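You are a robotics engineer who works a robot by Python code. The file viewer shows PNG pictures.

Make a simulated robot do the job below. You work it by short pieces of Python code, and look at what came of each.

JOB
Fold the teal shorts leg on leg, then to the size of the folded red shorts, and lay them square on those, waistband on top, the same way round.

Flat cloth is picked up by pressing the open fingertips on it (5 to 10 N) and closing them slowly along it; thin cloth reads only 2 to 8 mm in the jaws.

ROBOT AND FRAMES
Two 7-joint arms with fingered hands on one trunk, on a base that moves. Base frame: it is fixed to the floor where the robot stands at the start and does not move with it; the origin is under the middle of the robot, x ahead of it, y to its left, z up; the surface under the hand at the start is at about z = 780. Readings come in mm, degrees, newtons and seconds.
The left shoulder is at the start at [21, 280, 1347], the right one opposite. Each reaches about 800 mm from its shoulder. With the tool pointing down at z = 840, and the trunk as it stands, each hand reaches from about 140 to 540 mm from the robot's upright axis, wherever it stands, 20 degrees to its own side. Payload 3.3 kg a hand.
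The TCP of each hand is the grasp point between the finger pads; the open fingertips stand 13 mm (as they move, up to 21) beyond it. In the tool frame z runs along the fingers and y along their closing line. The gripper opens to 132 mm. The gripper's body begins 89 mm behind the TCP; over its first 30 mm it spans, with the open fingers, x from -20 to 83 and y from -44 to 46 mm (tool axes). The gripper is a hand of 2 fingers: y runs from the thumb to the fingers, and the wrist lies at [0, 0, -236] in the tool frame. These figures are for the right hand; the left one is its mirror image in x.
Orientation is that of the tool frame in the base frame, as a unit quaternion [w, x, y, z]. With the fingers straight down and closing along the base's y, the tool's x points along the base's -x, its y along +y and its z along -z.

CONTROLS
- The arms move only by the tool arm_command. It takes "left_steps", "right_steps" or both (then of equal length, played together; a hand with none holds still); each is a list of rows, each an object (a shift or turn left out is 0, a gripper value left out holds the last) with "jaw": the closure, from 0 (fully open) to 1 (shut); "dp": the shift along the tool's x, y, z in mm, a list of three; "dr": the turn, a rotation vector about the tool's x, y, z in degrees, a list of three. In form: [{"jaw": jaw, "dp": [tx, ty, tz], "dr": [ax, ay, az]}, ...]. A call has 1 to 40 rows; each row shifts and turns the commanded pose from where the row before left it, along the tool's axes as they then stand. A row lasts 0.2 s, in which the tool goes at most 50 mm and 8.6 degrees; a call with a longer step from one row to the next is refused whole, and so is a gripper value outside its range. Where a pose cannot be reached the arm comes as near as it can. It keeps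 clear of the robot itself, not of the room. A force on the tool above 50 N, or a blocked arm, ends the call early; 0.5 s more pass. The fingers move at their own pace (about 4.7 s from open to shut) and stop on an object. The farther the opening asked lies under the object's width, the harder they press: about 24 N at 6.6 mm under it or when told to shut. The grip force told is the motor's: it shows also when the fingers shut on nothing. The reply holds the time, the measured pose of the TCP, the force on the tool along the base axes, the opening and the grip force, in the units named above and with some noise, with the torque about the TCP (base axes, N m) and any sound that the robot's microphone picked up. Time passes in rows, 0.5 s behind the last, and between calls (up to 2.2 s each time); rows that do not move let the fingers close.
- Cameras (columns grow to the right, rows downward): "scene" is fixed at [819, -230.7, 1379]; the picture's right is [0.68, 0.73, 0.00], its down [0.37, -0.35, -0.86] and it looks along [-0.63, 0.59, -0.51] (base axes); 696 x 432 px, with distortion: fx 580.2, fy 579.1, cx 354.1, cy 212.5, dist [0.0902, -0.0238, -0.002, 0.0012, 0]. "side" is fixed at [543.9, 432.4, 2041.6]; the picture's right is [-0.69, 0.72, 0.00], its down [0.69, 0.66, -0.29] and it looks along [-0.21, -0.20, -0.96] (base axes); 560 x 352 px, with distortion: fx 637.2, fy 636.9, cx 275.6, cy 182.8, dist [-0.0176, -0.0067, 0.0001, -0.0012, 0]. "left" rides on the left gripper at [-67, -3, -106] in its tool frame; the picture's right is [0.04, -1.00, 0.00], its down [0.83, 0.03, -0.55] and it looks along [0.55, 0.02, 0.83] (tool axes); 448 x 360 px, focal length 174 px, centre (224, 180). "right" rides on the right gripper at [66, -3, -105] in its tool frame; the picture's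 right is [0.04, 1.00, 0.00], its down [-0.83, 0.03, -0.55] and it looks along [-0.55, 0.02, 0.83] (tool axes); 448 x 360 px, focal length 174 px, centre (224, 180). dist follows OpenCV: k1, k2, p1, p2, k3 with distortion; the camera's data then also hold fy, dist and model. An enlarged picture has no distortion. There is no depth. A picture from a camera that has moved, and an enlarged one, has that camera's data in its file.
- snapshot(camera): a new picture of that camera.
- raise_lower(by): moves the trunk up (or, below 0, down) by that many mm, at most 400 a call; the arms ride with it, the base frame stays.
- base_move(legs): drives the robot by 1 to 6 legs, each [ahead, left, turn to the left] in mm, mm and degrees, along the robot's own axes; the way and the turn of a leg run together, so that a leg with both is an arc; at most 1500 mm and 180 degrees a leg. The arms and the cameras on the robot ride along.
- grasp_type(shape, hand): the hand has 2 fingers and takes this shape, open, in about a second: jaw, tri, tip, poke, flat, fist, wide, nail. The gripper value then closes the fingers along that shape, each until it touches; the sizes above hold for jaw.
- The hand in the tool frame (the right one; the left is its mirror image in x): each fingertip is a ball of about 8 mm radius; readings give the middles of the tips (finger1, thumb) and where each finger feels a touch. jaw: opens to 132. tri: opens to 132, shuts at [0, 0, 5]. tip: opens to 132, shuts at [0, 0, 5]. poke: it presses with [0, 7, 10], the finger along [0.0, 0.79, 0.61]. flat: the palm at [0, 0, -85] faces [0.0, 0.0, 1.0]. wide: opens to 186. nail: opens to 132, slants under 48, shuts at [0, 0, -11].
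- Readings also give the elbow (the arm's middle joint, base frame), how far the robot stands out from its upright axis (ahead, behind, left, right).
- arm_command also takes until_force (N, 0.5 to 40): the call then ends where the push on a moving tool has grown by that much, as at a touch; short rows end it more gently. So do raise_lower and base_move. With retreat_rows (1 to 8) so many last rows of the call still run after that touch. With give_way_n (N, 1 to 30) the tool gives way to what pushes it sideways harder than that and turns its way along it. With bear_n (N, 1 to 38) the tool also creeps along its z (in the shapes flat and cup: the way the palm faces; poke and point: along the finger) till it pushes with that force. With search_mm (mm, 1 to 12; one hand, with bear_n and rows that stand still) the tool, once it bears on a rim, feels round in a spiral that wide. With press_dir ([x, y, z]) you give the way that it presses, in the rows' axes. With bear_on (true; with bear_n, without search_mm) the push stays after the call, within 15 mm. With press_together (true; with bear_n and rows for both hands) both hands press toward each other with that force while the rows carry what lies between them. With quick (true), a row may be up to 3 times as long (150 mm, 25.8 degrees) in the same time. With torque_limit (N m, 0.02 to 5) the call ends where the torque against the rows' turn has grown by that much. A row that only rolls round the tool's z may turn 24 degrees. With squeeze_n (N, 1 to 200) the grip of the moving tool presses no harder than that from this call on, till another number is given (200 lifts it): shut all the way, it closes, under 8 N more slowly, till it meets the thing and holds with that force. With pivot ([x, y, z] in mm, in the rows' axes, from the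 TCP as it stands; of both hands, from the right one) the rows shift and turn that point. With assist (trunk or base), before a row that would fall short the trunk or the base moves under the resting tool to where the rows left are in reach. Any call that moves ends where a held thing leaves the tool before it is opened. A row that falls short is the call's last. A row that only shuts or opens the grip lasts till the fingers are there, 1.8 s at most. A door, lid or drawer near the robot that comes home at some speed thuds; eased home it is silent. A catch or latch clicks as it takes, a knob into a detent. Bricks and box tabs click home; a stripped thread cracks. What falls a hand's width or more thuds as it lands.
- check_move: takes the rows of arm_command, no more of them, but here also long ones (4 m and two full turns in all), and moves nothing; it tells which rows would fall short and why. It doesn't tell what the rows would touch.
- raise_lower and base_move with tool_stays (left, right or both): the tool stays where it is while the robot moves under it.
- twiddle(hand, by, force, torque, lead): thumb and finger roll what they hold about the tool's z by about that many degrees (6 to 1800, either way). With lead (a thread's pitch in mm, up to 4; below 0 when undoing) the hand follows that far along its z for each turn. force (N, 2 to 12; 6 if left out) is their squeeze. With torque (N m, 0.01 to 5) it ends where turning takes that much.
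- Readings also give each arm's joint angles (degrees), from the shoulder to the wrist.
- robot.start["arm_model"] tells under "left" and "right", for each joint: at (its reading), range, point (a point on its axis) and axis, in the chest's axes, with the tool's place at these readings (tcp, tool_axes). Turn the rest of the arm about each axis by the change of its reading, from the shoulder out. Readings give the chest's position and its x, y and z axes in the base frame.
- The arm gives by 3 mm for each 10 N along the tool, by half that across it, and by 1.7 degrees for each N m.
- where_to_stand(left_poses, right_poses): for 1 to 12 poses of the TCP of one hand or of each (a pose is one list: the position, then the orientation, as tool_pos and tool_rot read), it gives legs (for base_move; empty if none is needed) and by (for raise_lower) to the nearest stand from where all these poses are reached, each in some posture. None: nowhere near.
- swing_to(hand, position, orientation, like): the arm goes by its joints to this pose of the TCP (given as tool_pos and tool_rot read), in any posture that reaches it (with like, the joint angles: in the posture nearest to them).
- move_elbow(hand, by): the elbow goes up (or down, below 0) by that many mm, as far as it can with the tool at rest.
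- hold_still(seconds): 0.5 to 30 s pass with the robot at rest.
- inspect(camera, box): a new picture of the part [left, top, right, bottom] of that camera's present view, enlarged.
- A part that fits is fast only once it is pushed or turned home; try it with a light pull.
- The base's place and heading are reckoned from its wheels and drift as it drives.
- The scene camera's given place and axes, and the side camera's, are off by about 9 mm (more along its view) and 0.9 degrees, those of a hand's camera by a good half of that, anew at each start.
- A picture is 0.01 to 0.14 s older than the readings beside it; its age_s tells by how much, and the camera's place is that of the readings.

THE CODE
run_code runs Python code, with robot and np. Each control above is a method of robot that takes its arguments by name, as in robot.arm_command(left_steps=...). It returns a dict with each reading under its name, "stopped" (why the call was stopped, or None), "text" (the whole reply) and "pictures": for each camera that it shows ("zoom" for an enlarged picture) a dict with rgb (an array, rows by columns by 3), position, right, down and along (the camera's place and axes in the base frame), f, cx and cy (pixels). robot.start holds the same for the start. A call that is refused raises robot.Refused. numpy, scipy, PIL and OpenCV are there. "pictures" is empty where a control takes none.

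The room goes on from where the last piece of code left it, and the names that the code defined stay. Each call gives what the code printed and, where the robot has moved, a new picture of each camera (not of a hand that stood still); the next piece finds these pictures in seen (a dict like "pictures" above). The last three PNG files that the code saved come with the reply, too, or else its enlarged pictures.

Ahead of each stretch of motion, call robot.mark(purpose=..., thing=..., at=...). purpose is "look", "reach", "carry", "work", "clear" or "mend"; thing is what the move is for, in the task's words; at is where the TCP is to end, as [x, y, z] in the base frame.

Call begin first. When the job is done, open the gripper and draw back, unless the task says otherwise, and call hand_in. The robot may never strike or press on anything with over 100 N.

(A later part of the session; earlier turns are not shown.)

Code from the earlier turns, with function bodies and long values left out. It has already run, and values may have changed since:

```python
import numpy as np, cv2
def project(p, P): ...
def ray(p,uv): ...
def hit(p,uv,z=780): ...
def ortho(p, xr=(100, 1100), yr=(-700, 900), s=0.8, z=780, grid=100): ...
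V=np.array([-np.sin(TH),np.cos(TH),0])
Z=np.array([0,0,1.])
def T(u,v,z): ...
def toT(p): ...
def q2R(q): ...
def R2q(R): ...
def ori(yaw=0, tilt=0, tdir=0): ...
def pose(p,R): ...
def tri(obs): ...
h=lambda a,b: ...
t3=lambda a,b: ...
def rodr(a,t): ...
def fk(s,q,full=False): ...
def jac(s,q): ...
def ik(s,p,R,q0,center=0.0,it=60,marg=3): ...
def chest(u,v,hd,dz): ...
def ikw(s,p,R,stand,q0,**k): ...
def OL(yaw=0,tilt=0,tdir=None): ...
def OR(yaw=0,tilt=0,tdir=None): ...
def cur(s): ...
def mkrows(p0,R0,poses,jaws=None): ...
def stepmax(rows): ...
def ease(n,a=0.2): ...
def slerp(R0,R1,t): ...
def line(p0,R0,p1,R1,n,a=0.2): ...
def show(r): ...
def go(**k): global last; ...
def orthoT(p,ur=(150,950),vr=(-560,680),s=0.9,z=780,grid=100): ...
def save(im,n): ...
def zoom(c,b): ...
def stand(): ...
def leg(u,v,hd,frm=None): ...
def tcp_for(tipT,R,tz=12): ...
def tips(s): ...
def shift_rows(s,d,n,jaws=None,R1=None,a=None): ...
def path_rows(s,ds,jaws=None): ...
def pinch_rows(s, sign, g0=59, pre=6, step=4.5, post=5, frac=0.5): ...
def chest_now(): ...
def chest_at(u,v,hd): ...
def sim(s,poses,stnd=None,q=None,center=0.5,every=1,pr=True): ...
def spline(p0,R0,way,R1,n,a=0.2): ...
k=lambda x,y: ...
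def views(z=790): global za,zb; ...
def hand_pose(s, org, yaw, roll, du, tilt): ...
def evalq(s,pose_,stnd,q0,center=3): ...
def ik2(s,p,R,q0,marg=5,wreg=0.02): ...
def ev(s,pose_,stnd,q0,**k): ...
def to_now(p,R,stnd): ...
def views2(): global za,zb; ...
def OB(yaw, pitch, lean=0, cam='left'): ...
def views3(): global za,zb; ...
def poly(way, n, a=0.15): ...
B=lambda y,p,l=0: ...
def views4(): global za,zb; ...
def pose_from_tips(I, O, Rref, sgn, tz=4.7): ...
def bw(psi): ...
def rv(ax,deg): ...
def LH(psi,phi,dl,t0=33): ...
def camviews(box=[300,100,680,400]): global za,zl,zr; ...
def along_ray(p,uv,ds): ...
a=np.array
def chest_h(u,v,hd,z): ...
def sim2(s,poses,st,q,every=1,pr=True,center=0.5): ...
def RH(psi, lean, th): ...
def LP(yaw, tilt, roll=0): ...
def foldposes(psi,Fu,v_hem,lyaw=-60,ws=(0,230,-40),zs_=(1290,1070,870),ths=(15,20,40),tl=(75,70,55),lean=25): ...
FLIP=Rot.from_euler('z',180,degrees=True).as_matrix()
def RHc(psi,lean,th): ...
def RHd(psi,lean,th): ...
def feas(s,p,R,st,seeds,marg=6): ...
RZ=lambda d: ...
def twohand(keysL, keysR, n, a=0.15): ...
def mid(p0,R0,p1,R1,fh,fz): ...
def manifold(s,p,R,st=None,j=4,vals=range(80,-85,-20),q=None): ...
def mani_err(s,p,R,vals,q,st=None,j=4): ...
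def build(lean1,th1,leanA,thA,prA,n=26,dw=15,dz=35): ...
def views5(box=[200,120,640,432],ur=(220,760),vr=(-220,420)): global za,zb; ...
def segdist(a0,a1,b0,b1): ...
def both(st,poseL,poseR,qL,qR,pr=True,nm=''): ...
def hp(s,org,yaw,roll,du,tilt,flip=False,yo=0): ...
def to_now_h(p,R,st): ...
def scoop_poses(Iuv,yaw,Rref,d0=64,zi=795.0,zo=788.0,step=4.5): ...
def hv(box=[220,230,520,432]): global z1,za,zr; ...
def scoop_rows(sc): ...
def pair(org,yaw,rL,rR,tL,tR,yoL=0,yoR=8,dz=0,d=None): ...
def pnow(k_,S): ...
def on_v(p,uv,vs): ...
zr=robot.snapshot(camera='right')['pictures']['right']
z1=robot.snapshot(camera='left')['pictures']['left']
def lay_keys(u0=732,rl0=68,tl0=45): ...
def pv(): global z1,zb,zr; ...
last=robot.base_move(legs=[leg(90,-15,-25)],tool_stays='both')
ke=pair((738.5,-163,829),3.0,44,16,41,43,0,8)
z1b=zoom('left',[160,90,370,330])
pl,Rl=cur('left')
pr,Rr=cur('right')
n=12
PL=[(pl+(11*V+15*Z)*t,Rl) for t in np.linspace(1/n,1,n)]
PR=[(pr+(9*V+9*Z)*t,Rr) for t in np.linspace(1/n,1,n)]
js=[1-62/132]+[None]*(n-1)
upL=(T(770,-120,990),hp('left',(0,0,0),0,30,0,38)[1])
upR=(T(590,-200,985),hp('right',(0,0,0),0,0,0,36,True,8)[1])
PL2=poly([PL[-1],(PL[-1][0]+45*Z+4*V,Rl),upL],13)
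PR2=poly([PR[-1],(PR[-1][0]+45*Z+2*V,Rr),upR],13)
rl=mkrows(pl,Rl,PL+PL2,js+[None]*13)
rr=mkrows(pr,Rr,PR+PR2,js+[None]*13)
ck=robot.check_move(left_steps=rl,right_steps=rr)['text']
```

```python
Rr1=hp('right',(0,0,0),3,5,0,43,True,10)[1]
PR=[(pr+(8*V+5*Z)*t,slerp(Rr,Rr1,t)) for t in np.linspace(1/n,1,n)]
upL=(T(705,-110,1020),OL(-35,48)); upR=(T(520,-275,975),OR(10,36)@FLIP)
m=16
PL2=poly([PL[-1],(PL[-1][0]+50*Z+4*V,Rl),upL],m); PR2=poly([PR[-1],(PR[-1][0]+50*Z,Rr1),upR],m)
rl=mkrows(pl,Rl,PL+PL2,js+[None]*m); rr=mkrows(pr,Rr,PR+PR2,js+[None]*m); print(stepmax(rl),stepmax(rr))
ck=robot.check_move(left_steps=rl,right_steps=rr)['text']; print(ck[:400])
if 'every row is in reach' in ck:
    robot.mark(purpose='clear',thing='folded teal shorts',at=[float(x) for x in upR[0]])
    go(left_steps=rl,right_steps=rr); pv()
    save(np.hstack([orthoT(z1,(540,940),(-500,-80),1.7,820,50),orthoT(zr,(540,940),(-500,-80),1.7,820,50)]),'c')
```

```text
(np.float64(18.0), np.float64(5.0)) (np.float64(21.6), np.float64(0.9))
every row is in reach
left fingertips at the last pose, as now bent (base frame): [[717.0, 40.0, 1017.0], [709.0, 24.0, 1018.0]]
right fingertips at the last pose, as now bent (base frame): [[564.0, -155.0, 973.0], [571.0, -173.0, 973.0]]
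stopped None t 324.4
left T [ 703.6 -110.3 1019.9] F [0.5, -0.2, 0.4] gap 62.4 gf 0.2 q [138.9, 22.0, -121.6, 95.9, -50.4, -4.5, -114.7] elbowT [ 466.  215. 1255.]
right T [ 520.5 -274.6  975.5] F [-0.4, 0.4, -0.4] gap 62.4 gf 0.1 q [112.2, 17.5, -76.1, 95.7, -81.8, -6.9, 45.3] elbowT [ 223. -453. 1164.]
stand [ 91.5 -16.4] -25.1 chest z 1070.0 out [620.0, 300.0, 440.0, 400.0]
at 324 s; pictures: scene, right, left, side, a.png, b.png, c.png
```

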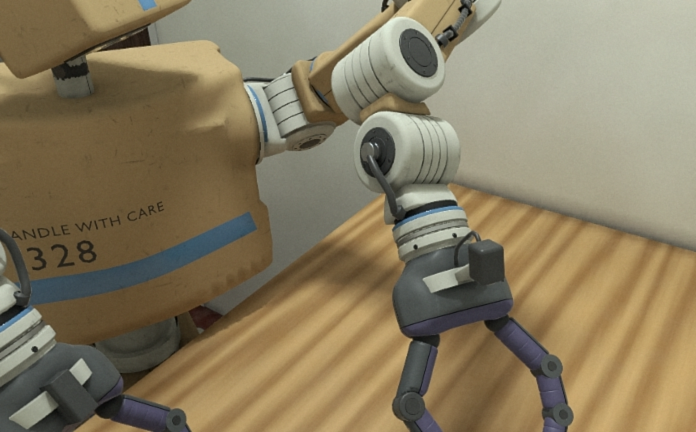

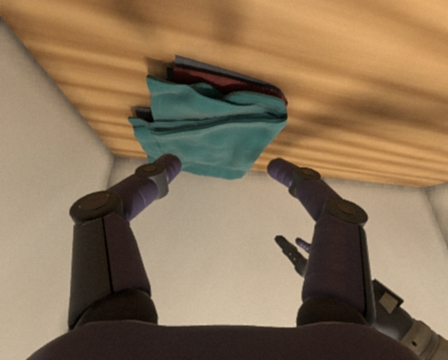

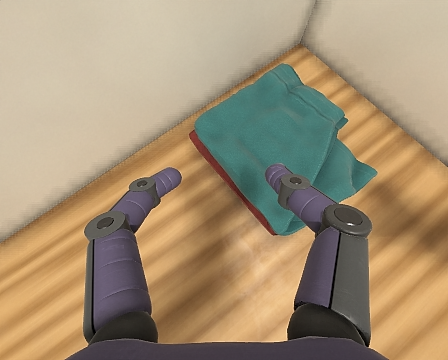

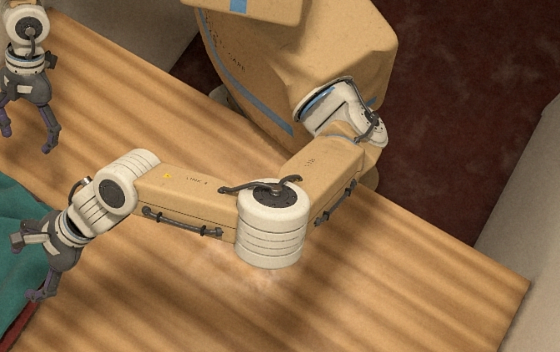

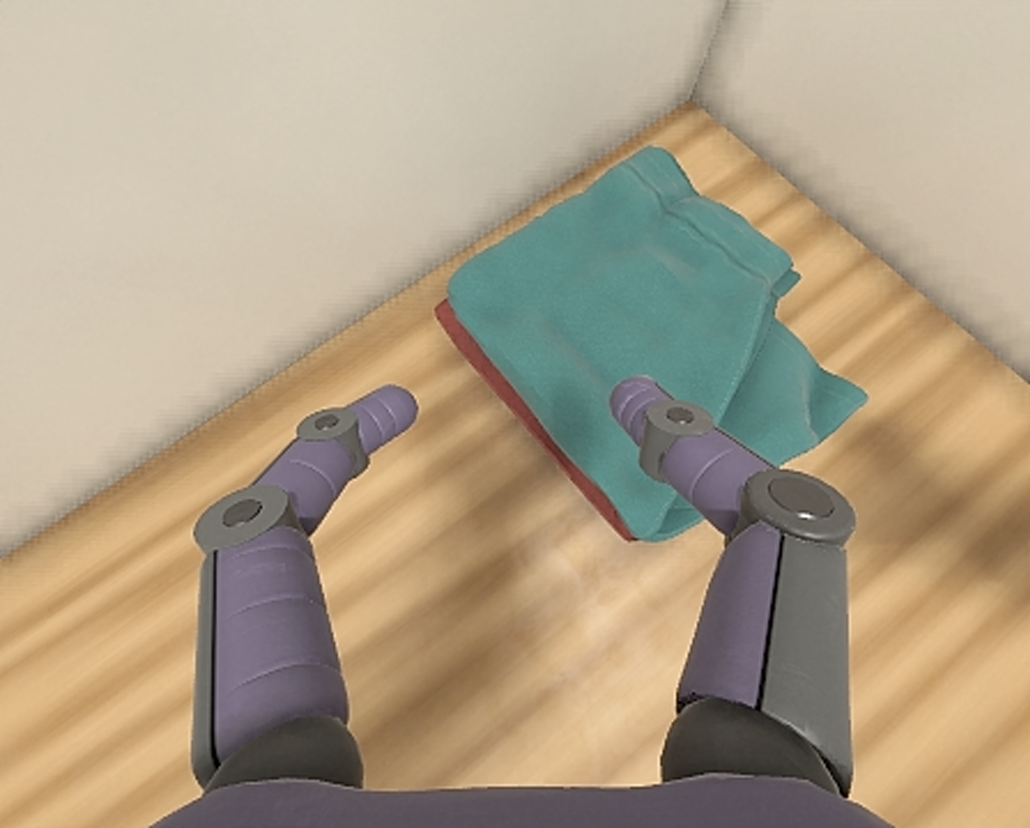

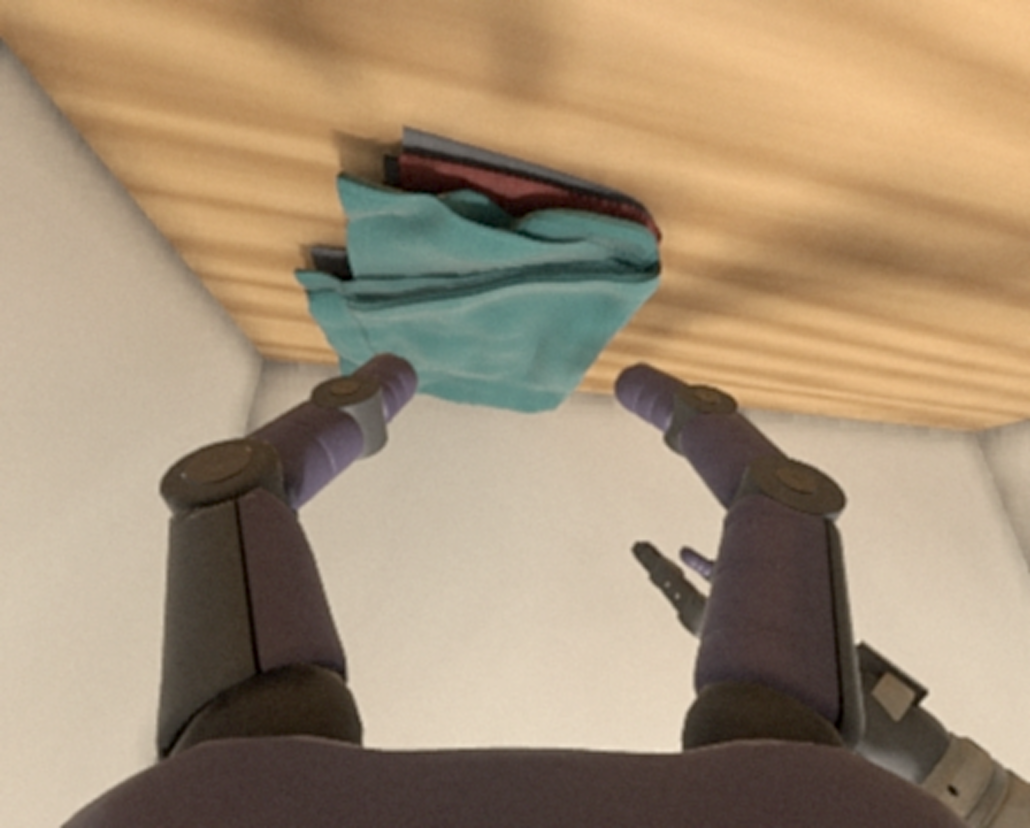

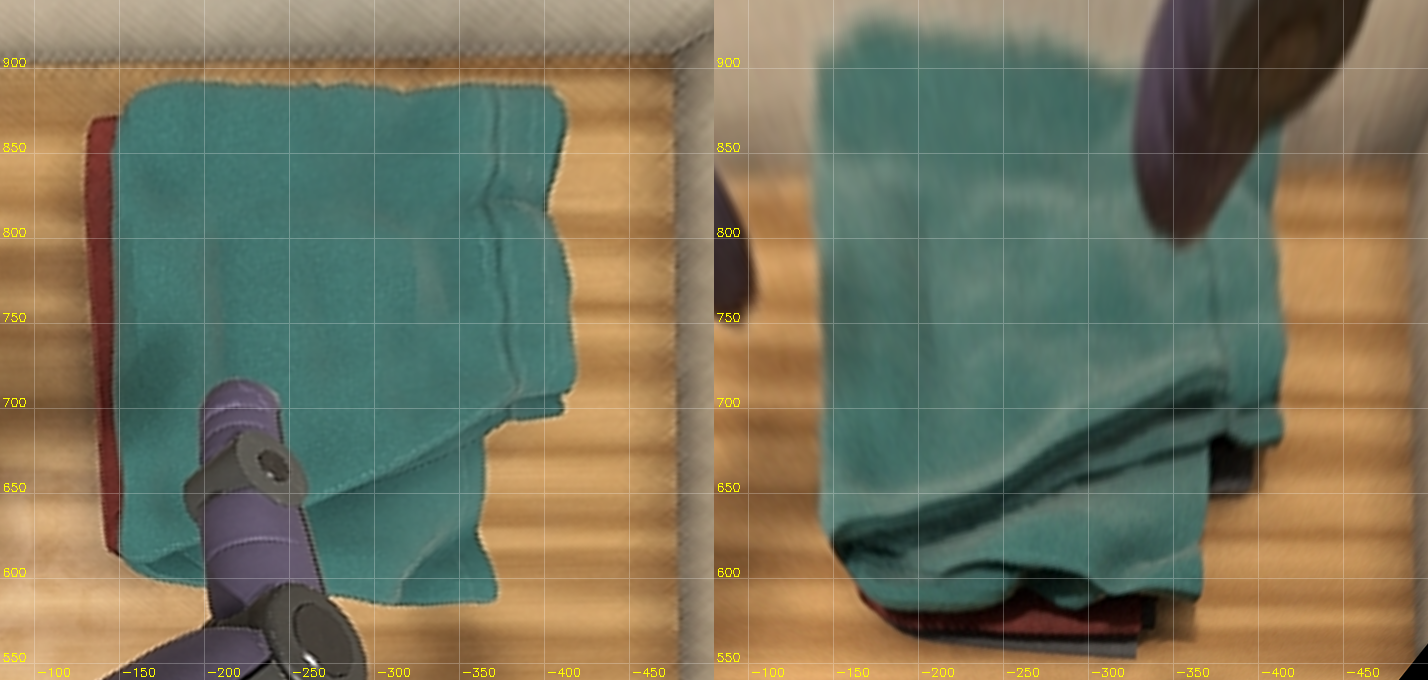

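```python
g=lambda im:(255*(im/255.)**0.8).astype(np.uint8)
zr2=zoom('right',[120,40,300,190]); save(cv2.resize(g(zr2['rgb']),None,fx=2.6,fy=2.6,interpolation=cv2.INTER_CUBIC),'a')
z1b=zoom('left',[180,55,390,245]); save(cv2.resize(g(z1b['rgb']),None,fx=2.6,fy=2.6,interpolation=cv2.INTER_CUBIC),'b')
zr3=zoom('right',[135,45,235,125]); save(cv2.resize((255*(zr3['rgb']/255.)**0.6).astype(np.uint8),None,fx=2.4,fy=2.4,interpolation=cv2.INTER_CUBIC),'c')
print(last['text'])
```

```text
time_s: 324.4
left_tool_pos: [711.4, 33.4, 1019.9]
left_tool_rot: [0.402, 0.186, 0.893, -0.081]
left_contact_force: [0.5, -0.2, 0.4]
left_ft_torque: [0.06, 0.1, -0.01]
left_finger_gap: 62.4
left_grasp_force: 0.2
left_shape: jaw
left_fingertips: [[0.0, 39.1, 5.1], [-0.4, -39.3, 3.7]]
left_joint angles: [138.9, 22.0, -121.6, 95.9, -50.4, -4.5, -114.7]
left_elbow: [413.0, 304.0, 1255.0]
right_tool_pos: [565.1, -164.3, 975.5]
right_tool_rot: [0.304, -0.178, 0.934, 0.057]
right_contact_force: [-0.4, 0.4, -0.4]
right_ft_torque: [-0.02, -0.1, -0.05]
right_finger_gap: 62.4
right_grasp_force: 0.1
right_shape: jaw
right_fingertips: [[-1.0, 39.4, 5.1], [0.1, -39.8, 4.8]]
right_joint angles: [112.2, 17.5, -76.1, 95.7, -81.8, -6.9, 45.3]
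right_elbow: [310.0, -399.0, 1164.0]
left joints allow a turn about the tool's z of: [70.0, -300.0]
right joints allow a turn about the tool's z of: [120.0, -230.0]
trunk travel left (down, up): [-352.0, 409.0]
robot x, y, heading: [92.9, 2.3, -13.5]
stands out: [620.0, 300.0, 440.0, 400.0]
chest position: [110.6, -0.9, 1070.0]
chest axes: [[0.9701, -0.2294, -0.0798], [0.2301, 0.9732, -0.0003], [0.0777, -0.018, 0.9968]]
at 324 s; pictures: a.png, b.png, c.png
```

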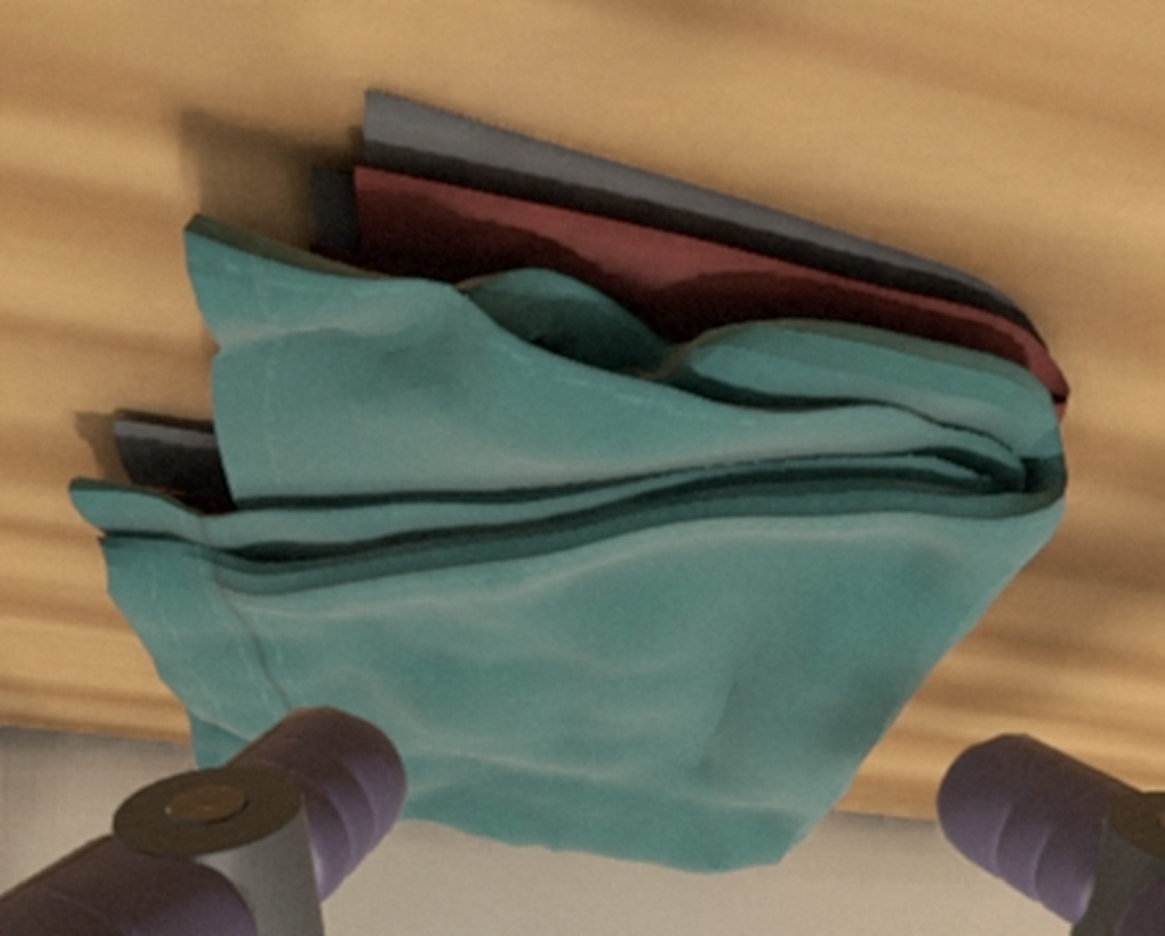

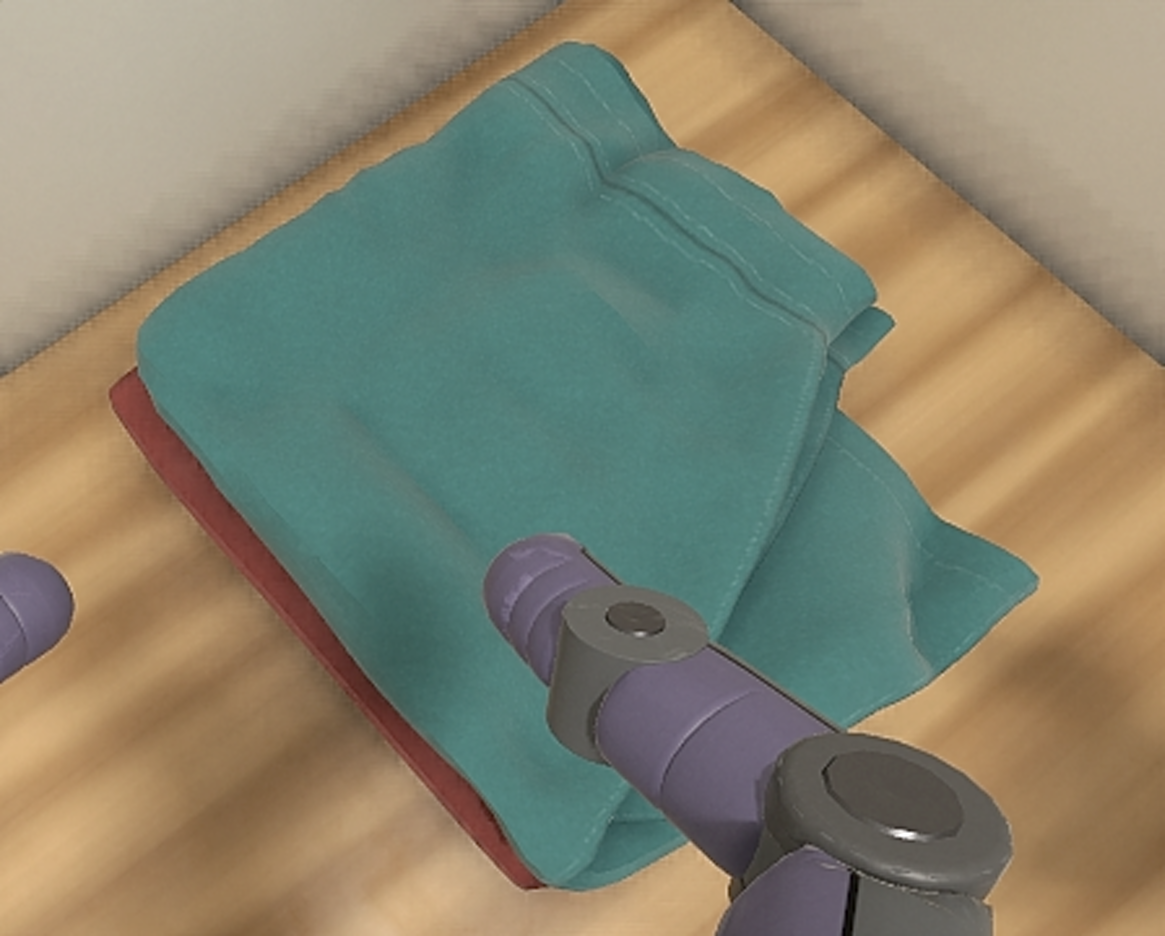

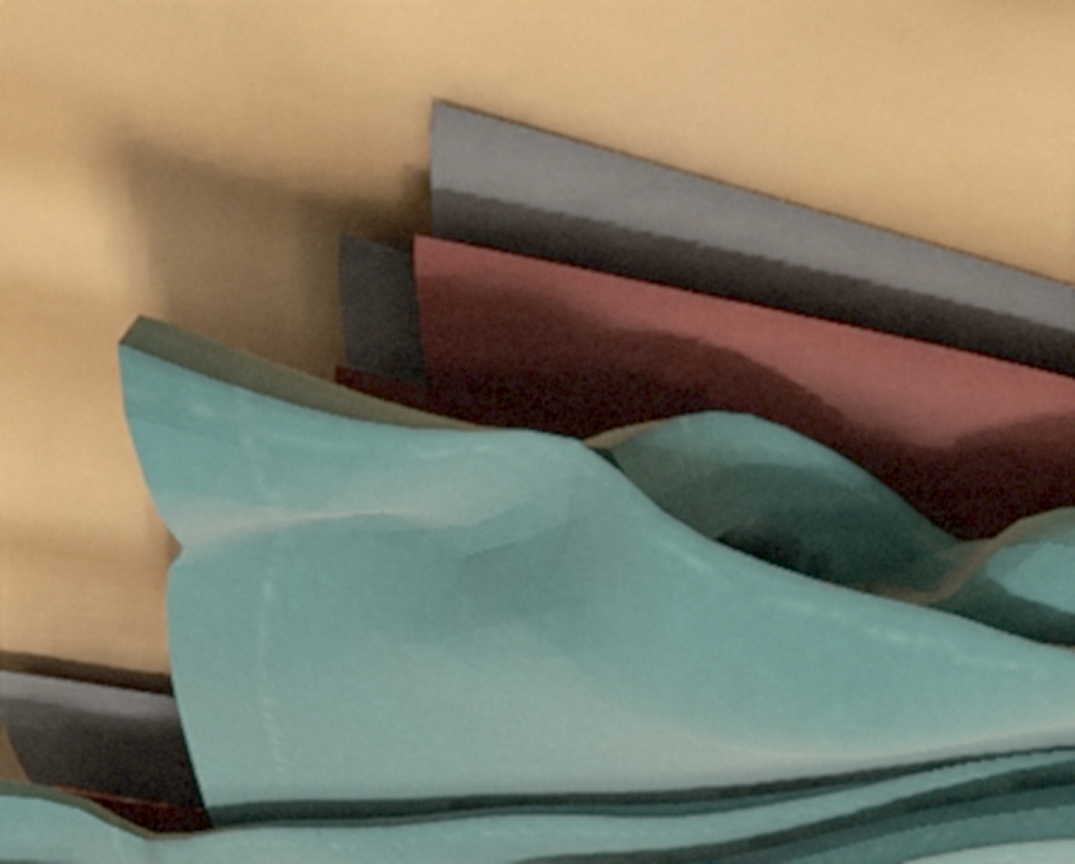

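```python
for nm,uv in [('upper hem corner',(190,228)),('upper crest',(455,290)),('lower low',(540,270)),('kink',(668,360)),('lower 1',(790,320)),('fold',(1050,420)),('red hem corner',(355,168)),('grey hem corner',(368,92)),('band near lower',(72,490)),('band near upper',(103,540))]:
    print(nm,[toT(hit(zr2,a(uv)/2.6,z)).round() for z in (785,800,815,830)])
for nm,u1,u2 in [('upper hem corner',(188,232),(1038,580)),('hem dip',(218,348),(935,513)),('band near lower',(72,490),(893,322)),('band near upper',(103,540),(876,300)),('band seam near upper',(228,590),(826,338)),('crest',(455,290),(932,675))]:
    X,e=tri([(zr2,a(u1)/2.6),(z1b,a(u2)/2.6)]); print(nm,toT(X).round(),e)
```

```text
upper hem corner [array([ 621., -377.,  785.]), array([ 607., -372.,  800.]), array([ 593., -367.,  815.]), array([ 580., -362.,  830.])]
upper crest [array([ 624., -314.,  785.]), array([ 610., -313.,  800.]), array([ 596., -312.,  815.]), array([ 583., -311.,  830.])]
lower low [array([ 613., -293.,  785.]), array([ 600., -293.,  800.]), array([ 587., -293.,  815.]), array([ 574., -294.,  830.])]
kink [array([ 633., -256.,  785.]), array([ 619., -258.,  800.]), array([ 605., -261.,  815.]), array([ 590., -264.,  830.])]
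lower 1 [array([ 613., -227.,  785.]), array([ 600., -232.,  800.]), array([ 587., -236.,  815.]), array([ 574., -240.,  830.])]
fold [array([ 629., -143.,  785.]), array([ 615., -153.,  800.]), array([ 601., -163.,  815.]), array([ 587., -172.,  830.])]
red hem corner [array([ 596., -337.,  785.]), array([ 584., -334.,  800.]), array([ 572., -332.,  815.]), array([ 560., -329.,  830.])]
grey hem corner [array([ 577., -333.,  785.]), array([ 567., -331.,  800.]), array([ 556., -329.,  815.]), array([ 545., -326.,  830.])]
band near lower [array([ 731., -435.,  785.]), array([ 710., -426.,  800.]), array([ 690., -417.,  815.]), array([ 669., -408.,  830.])]
band near upper [array([ 756., -432.,  785.]), array([ 734., -423.,  800.]), array([ 712., -415.,  815.]), array([ 690., -406.,  830.])]
upper hem corner [ 588. -366.  824.] [1.5 1.5]
hem dip [ 628. -367.  813.] [0.2 0.2]
band near lower [ 698. -421.  809.] [0.3 0.3]
band near upper [ 708. -414.  818.] [0.8 0.8]
band seam near upper [ 707. -375.  830.] [0. 0.]
crest [ 587. -310.  825.] [0.6 0.6]
at 324 s; pictures: none, as the robot has not moved
```

Request:
hand_in()

```text
Handed in.
```

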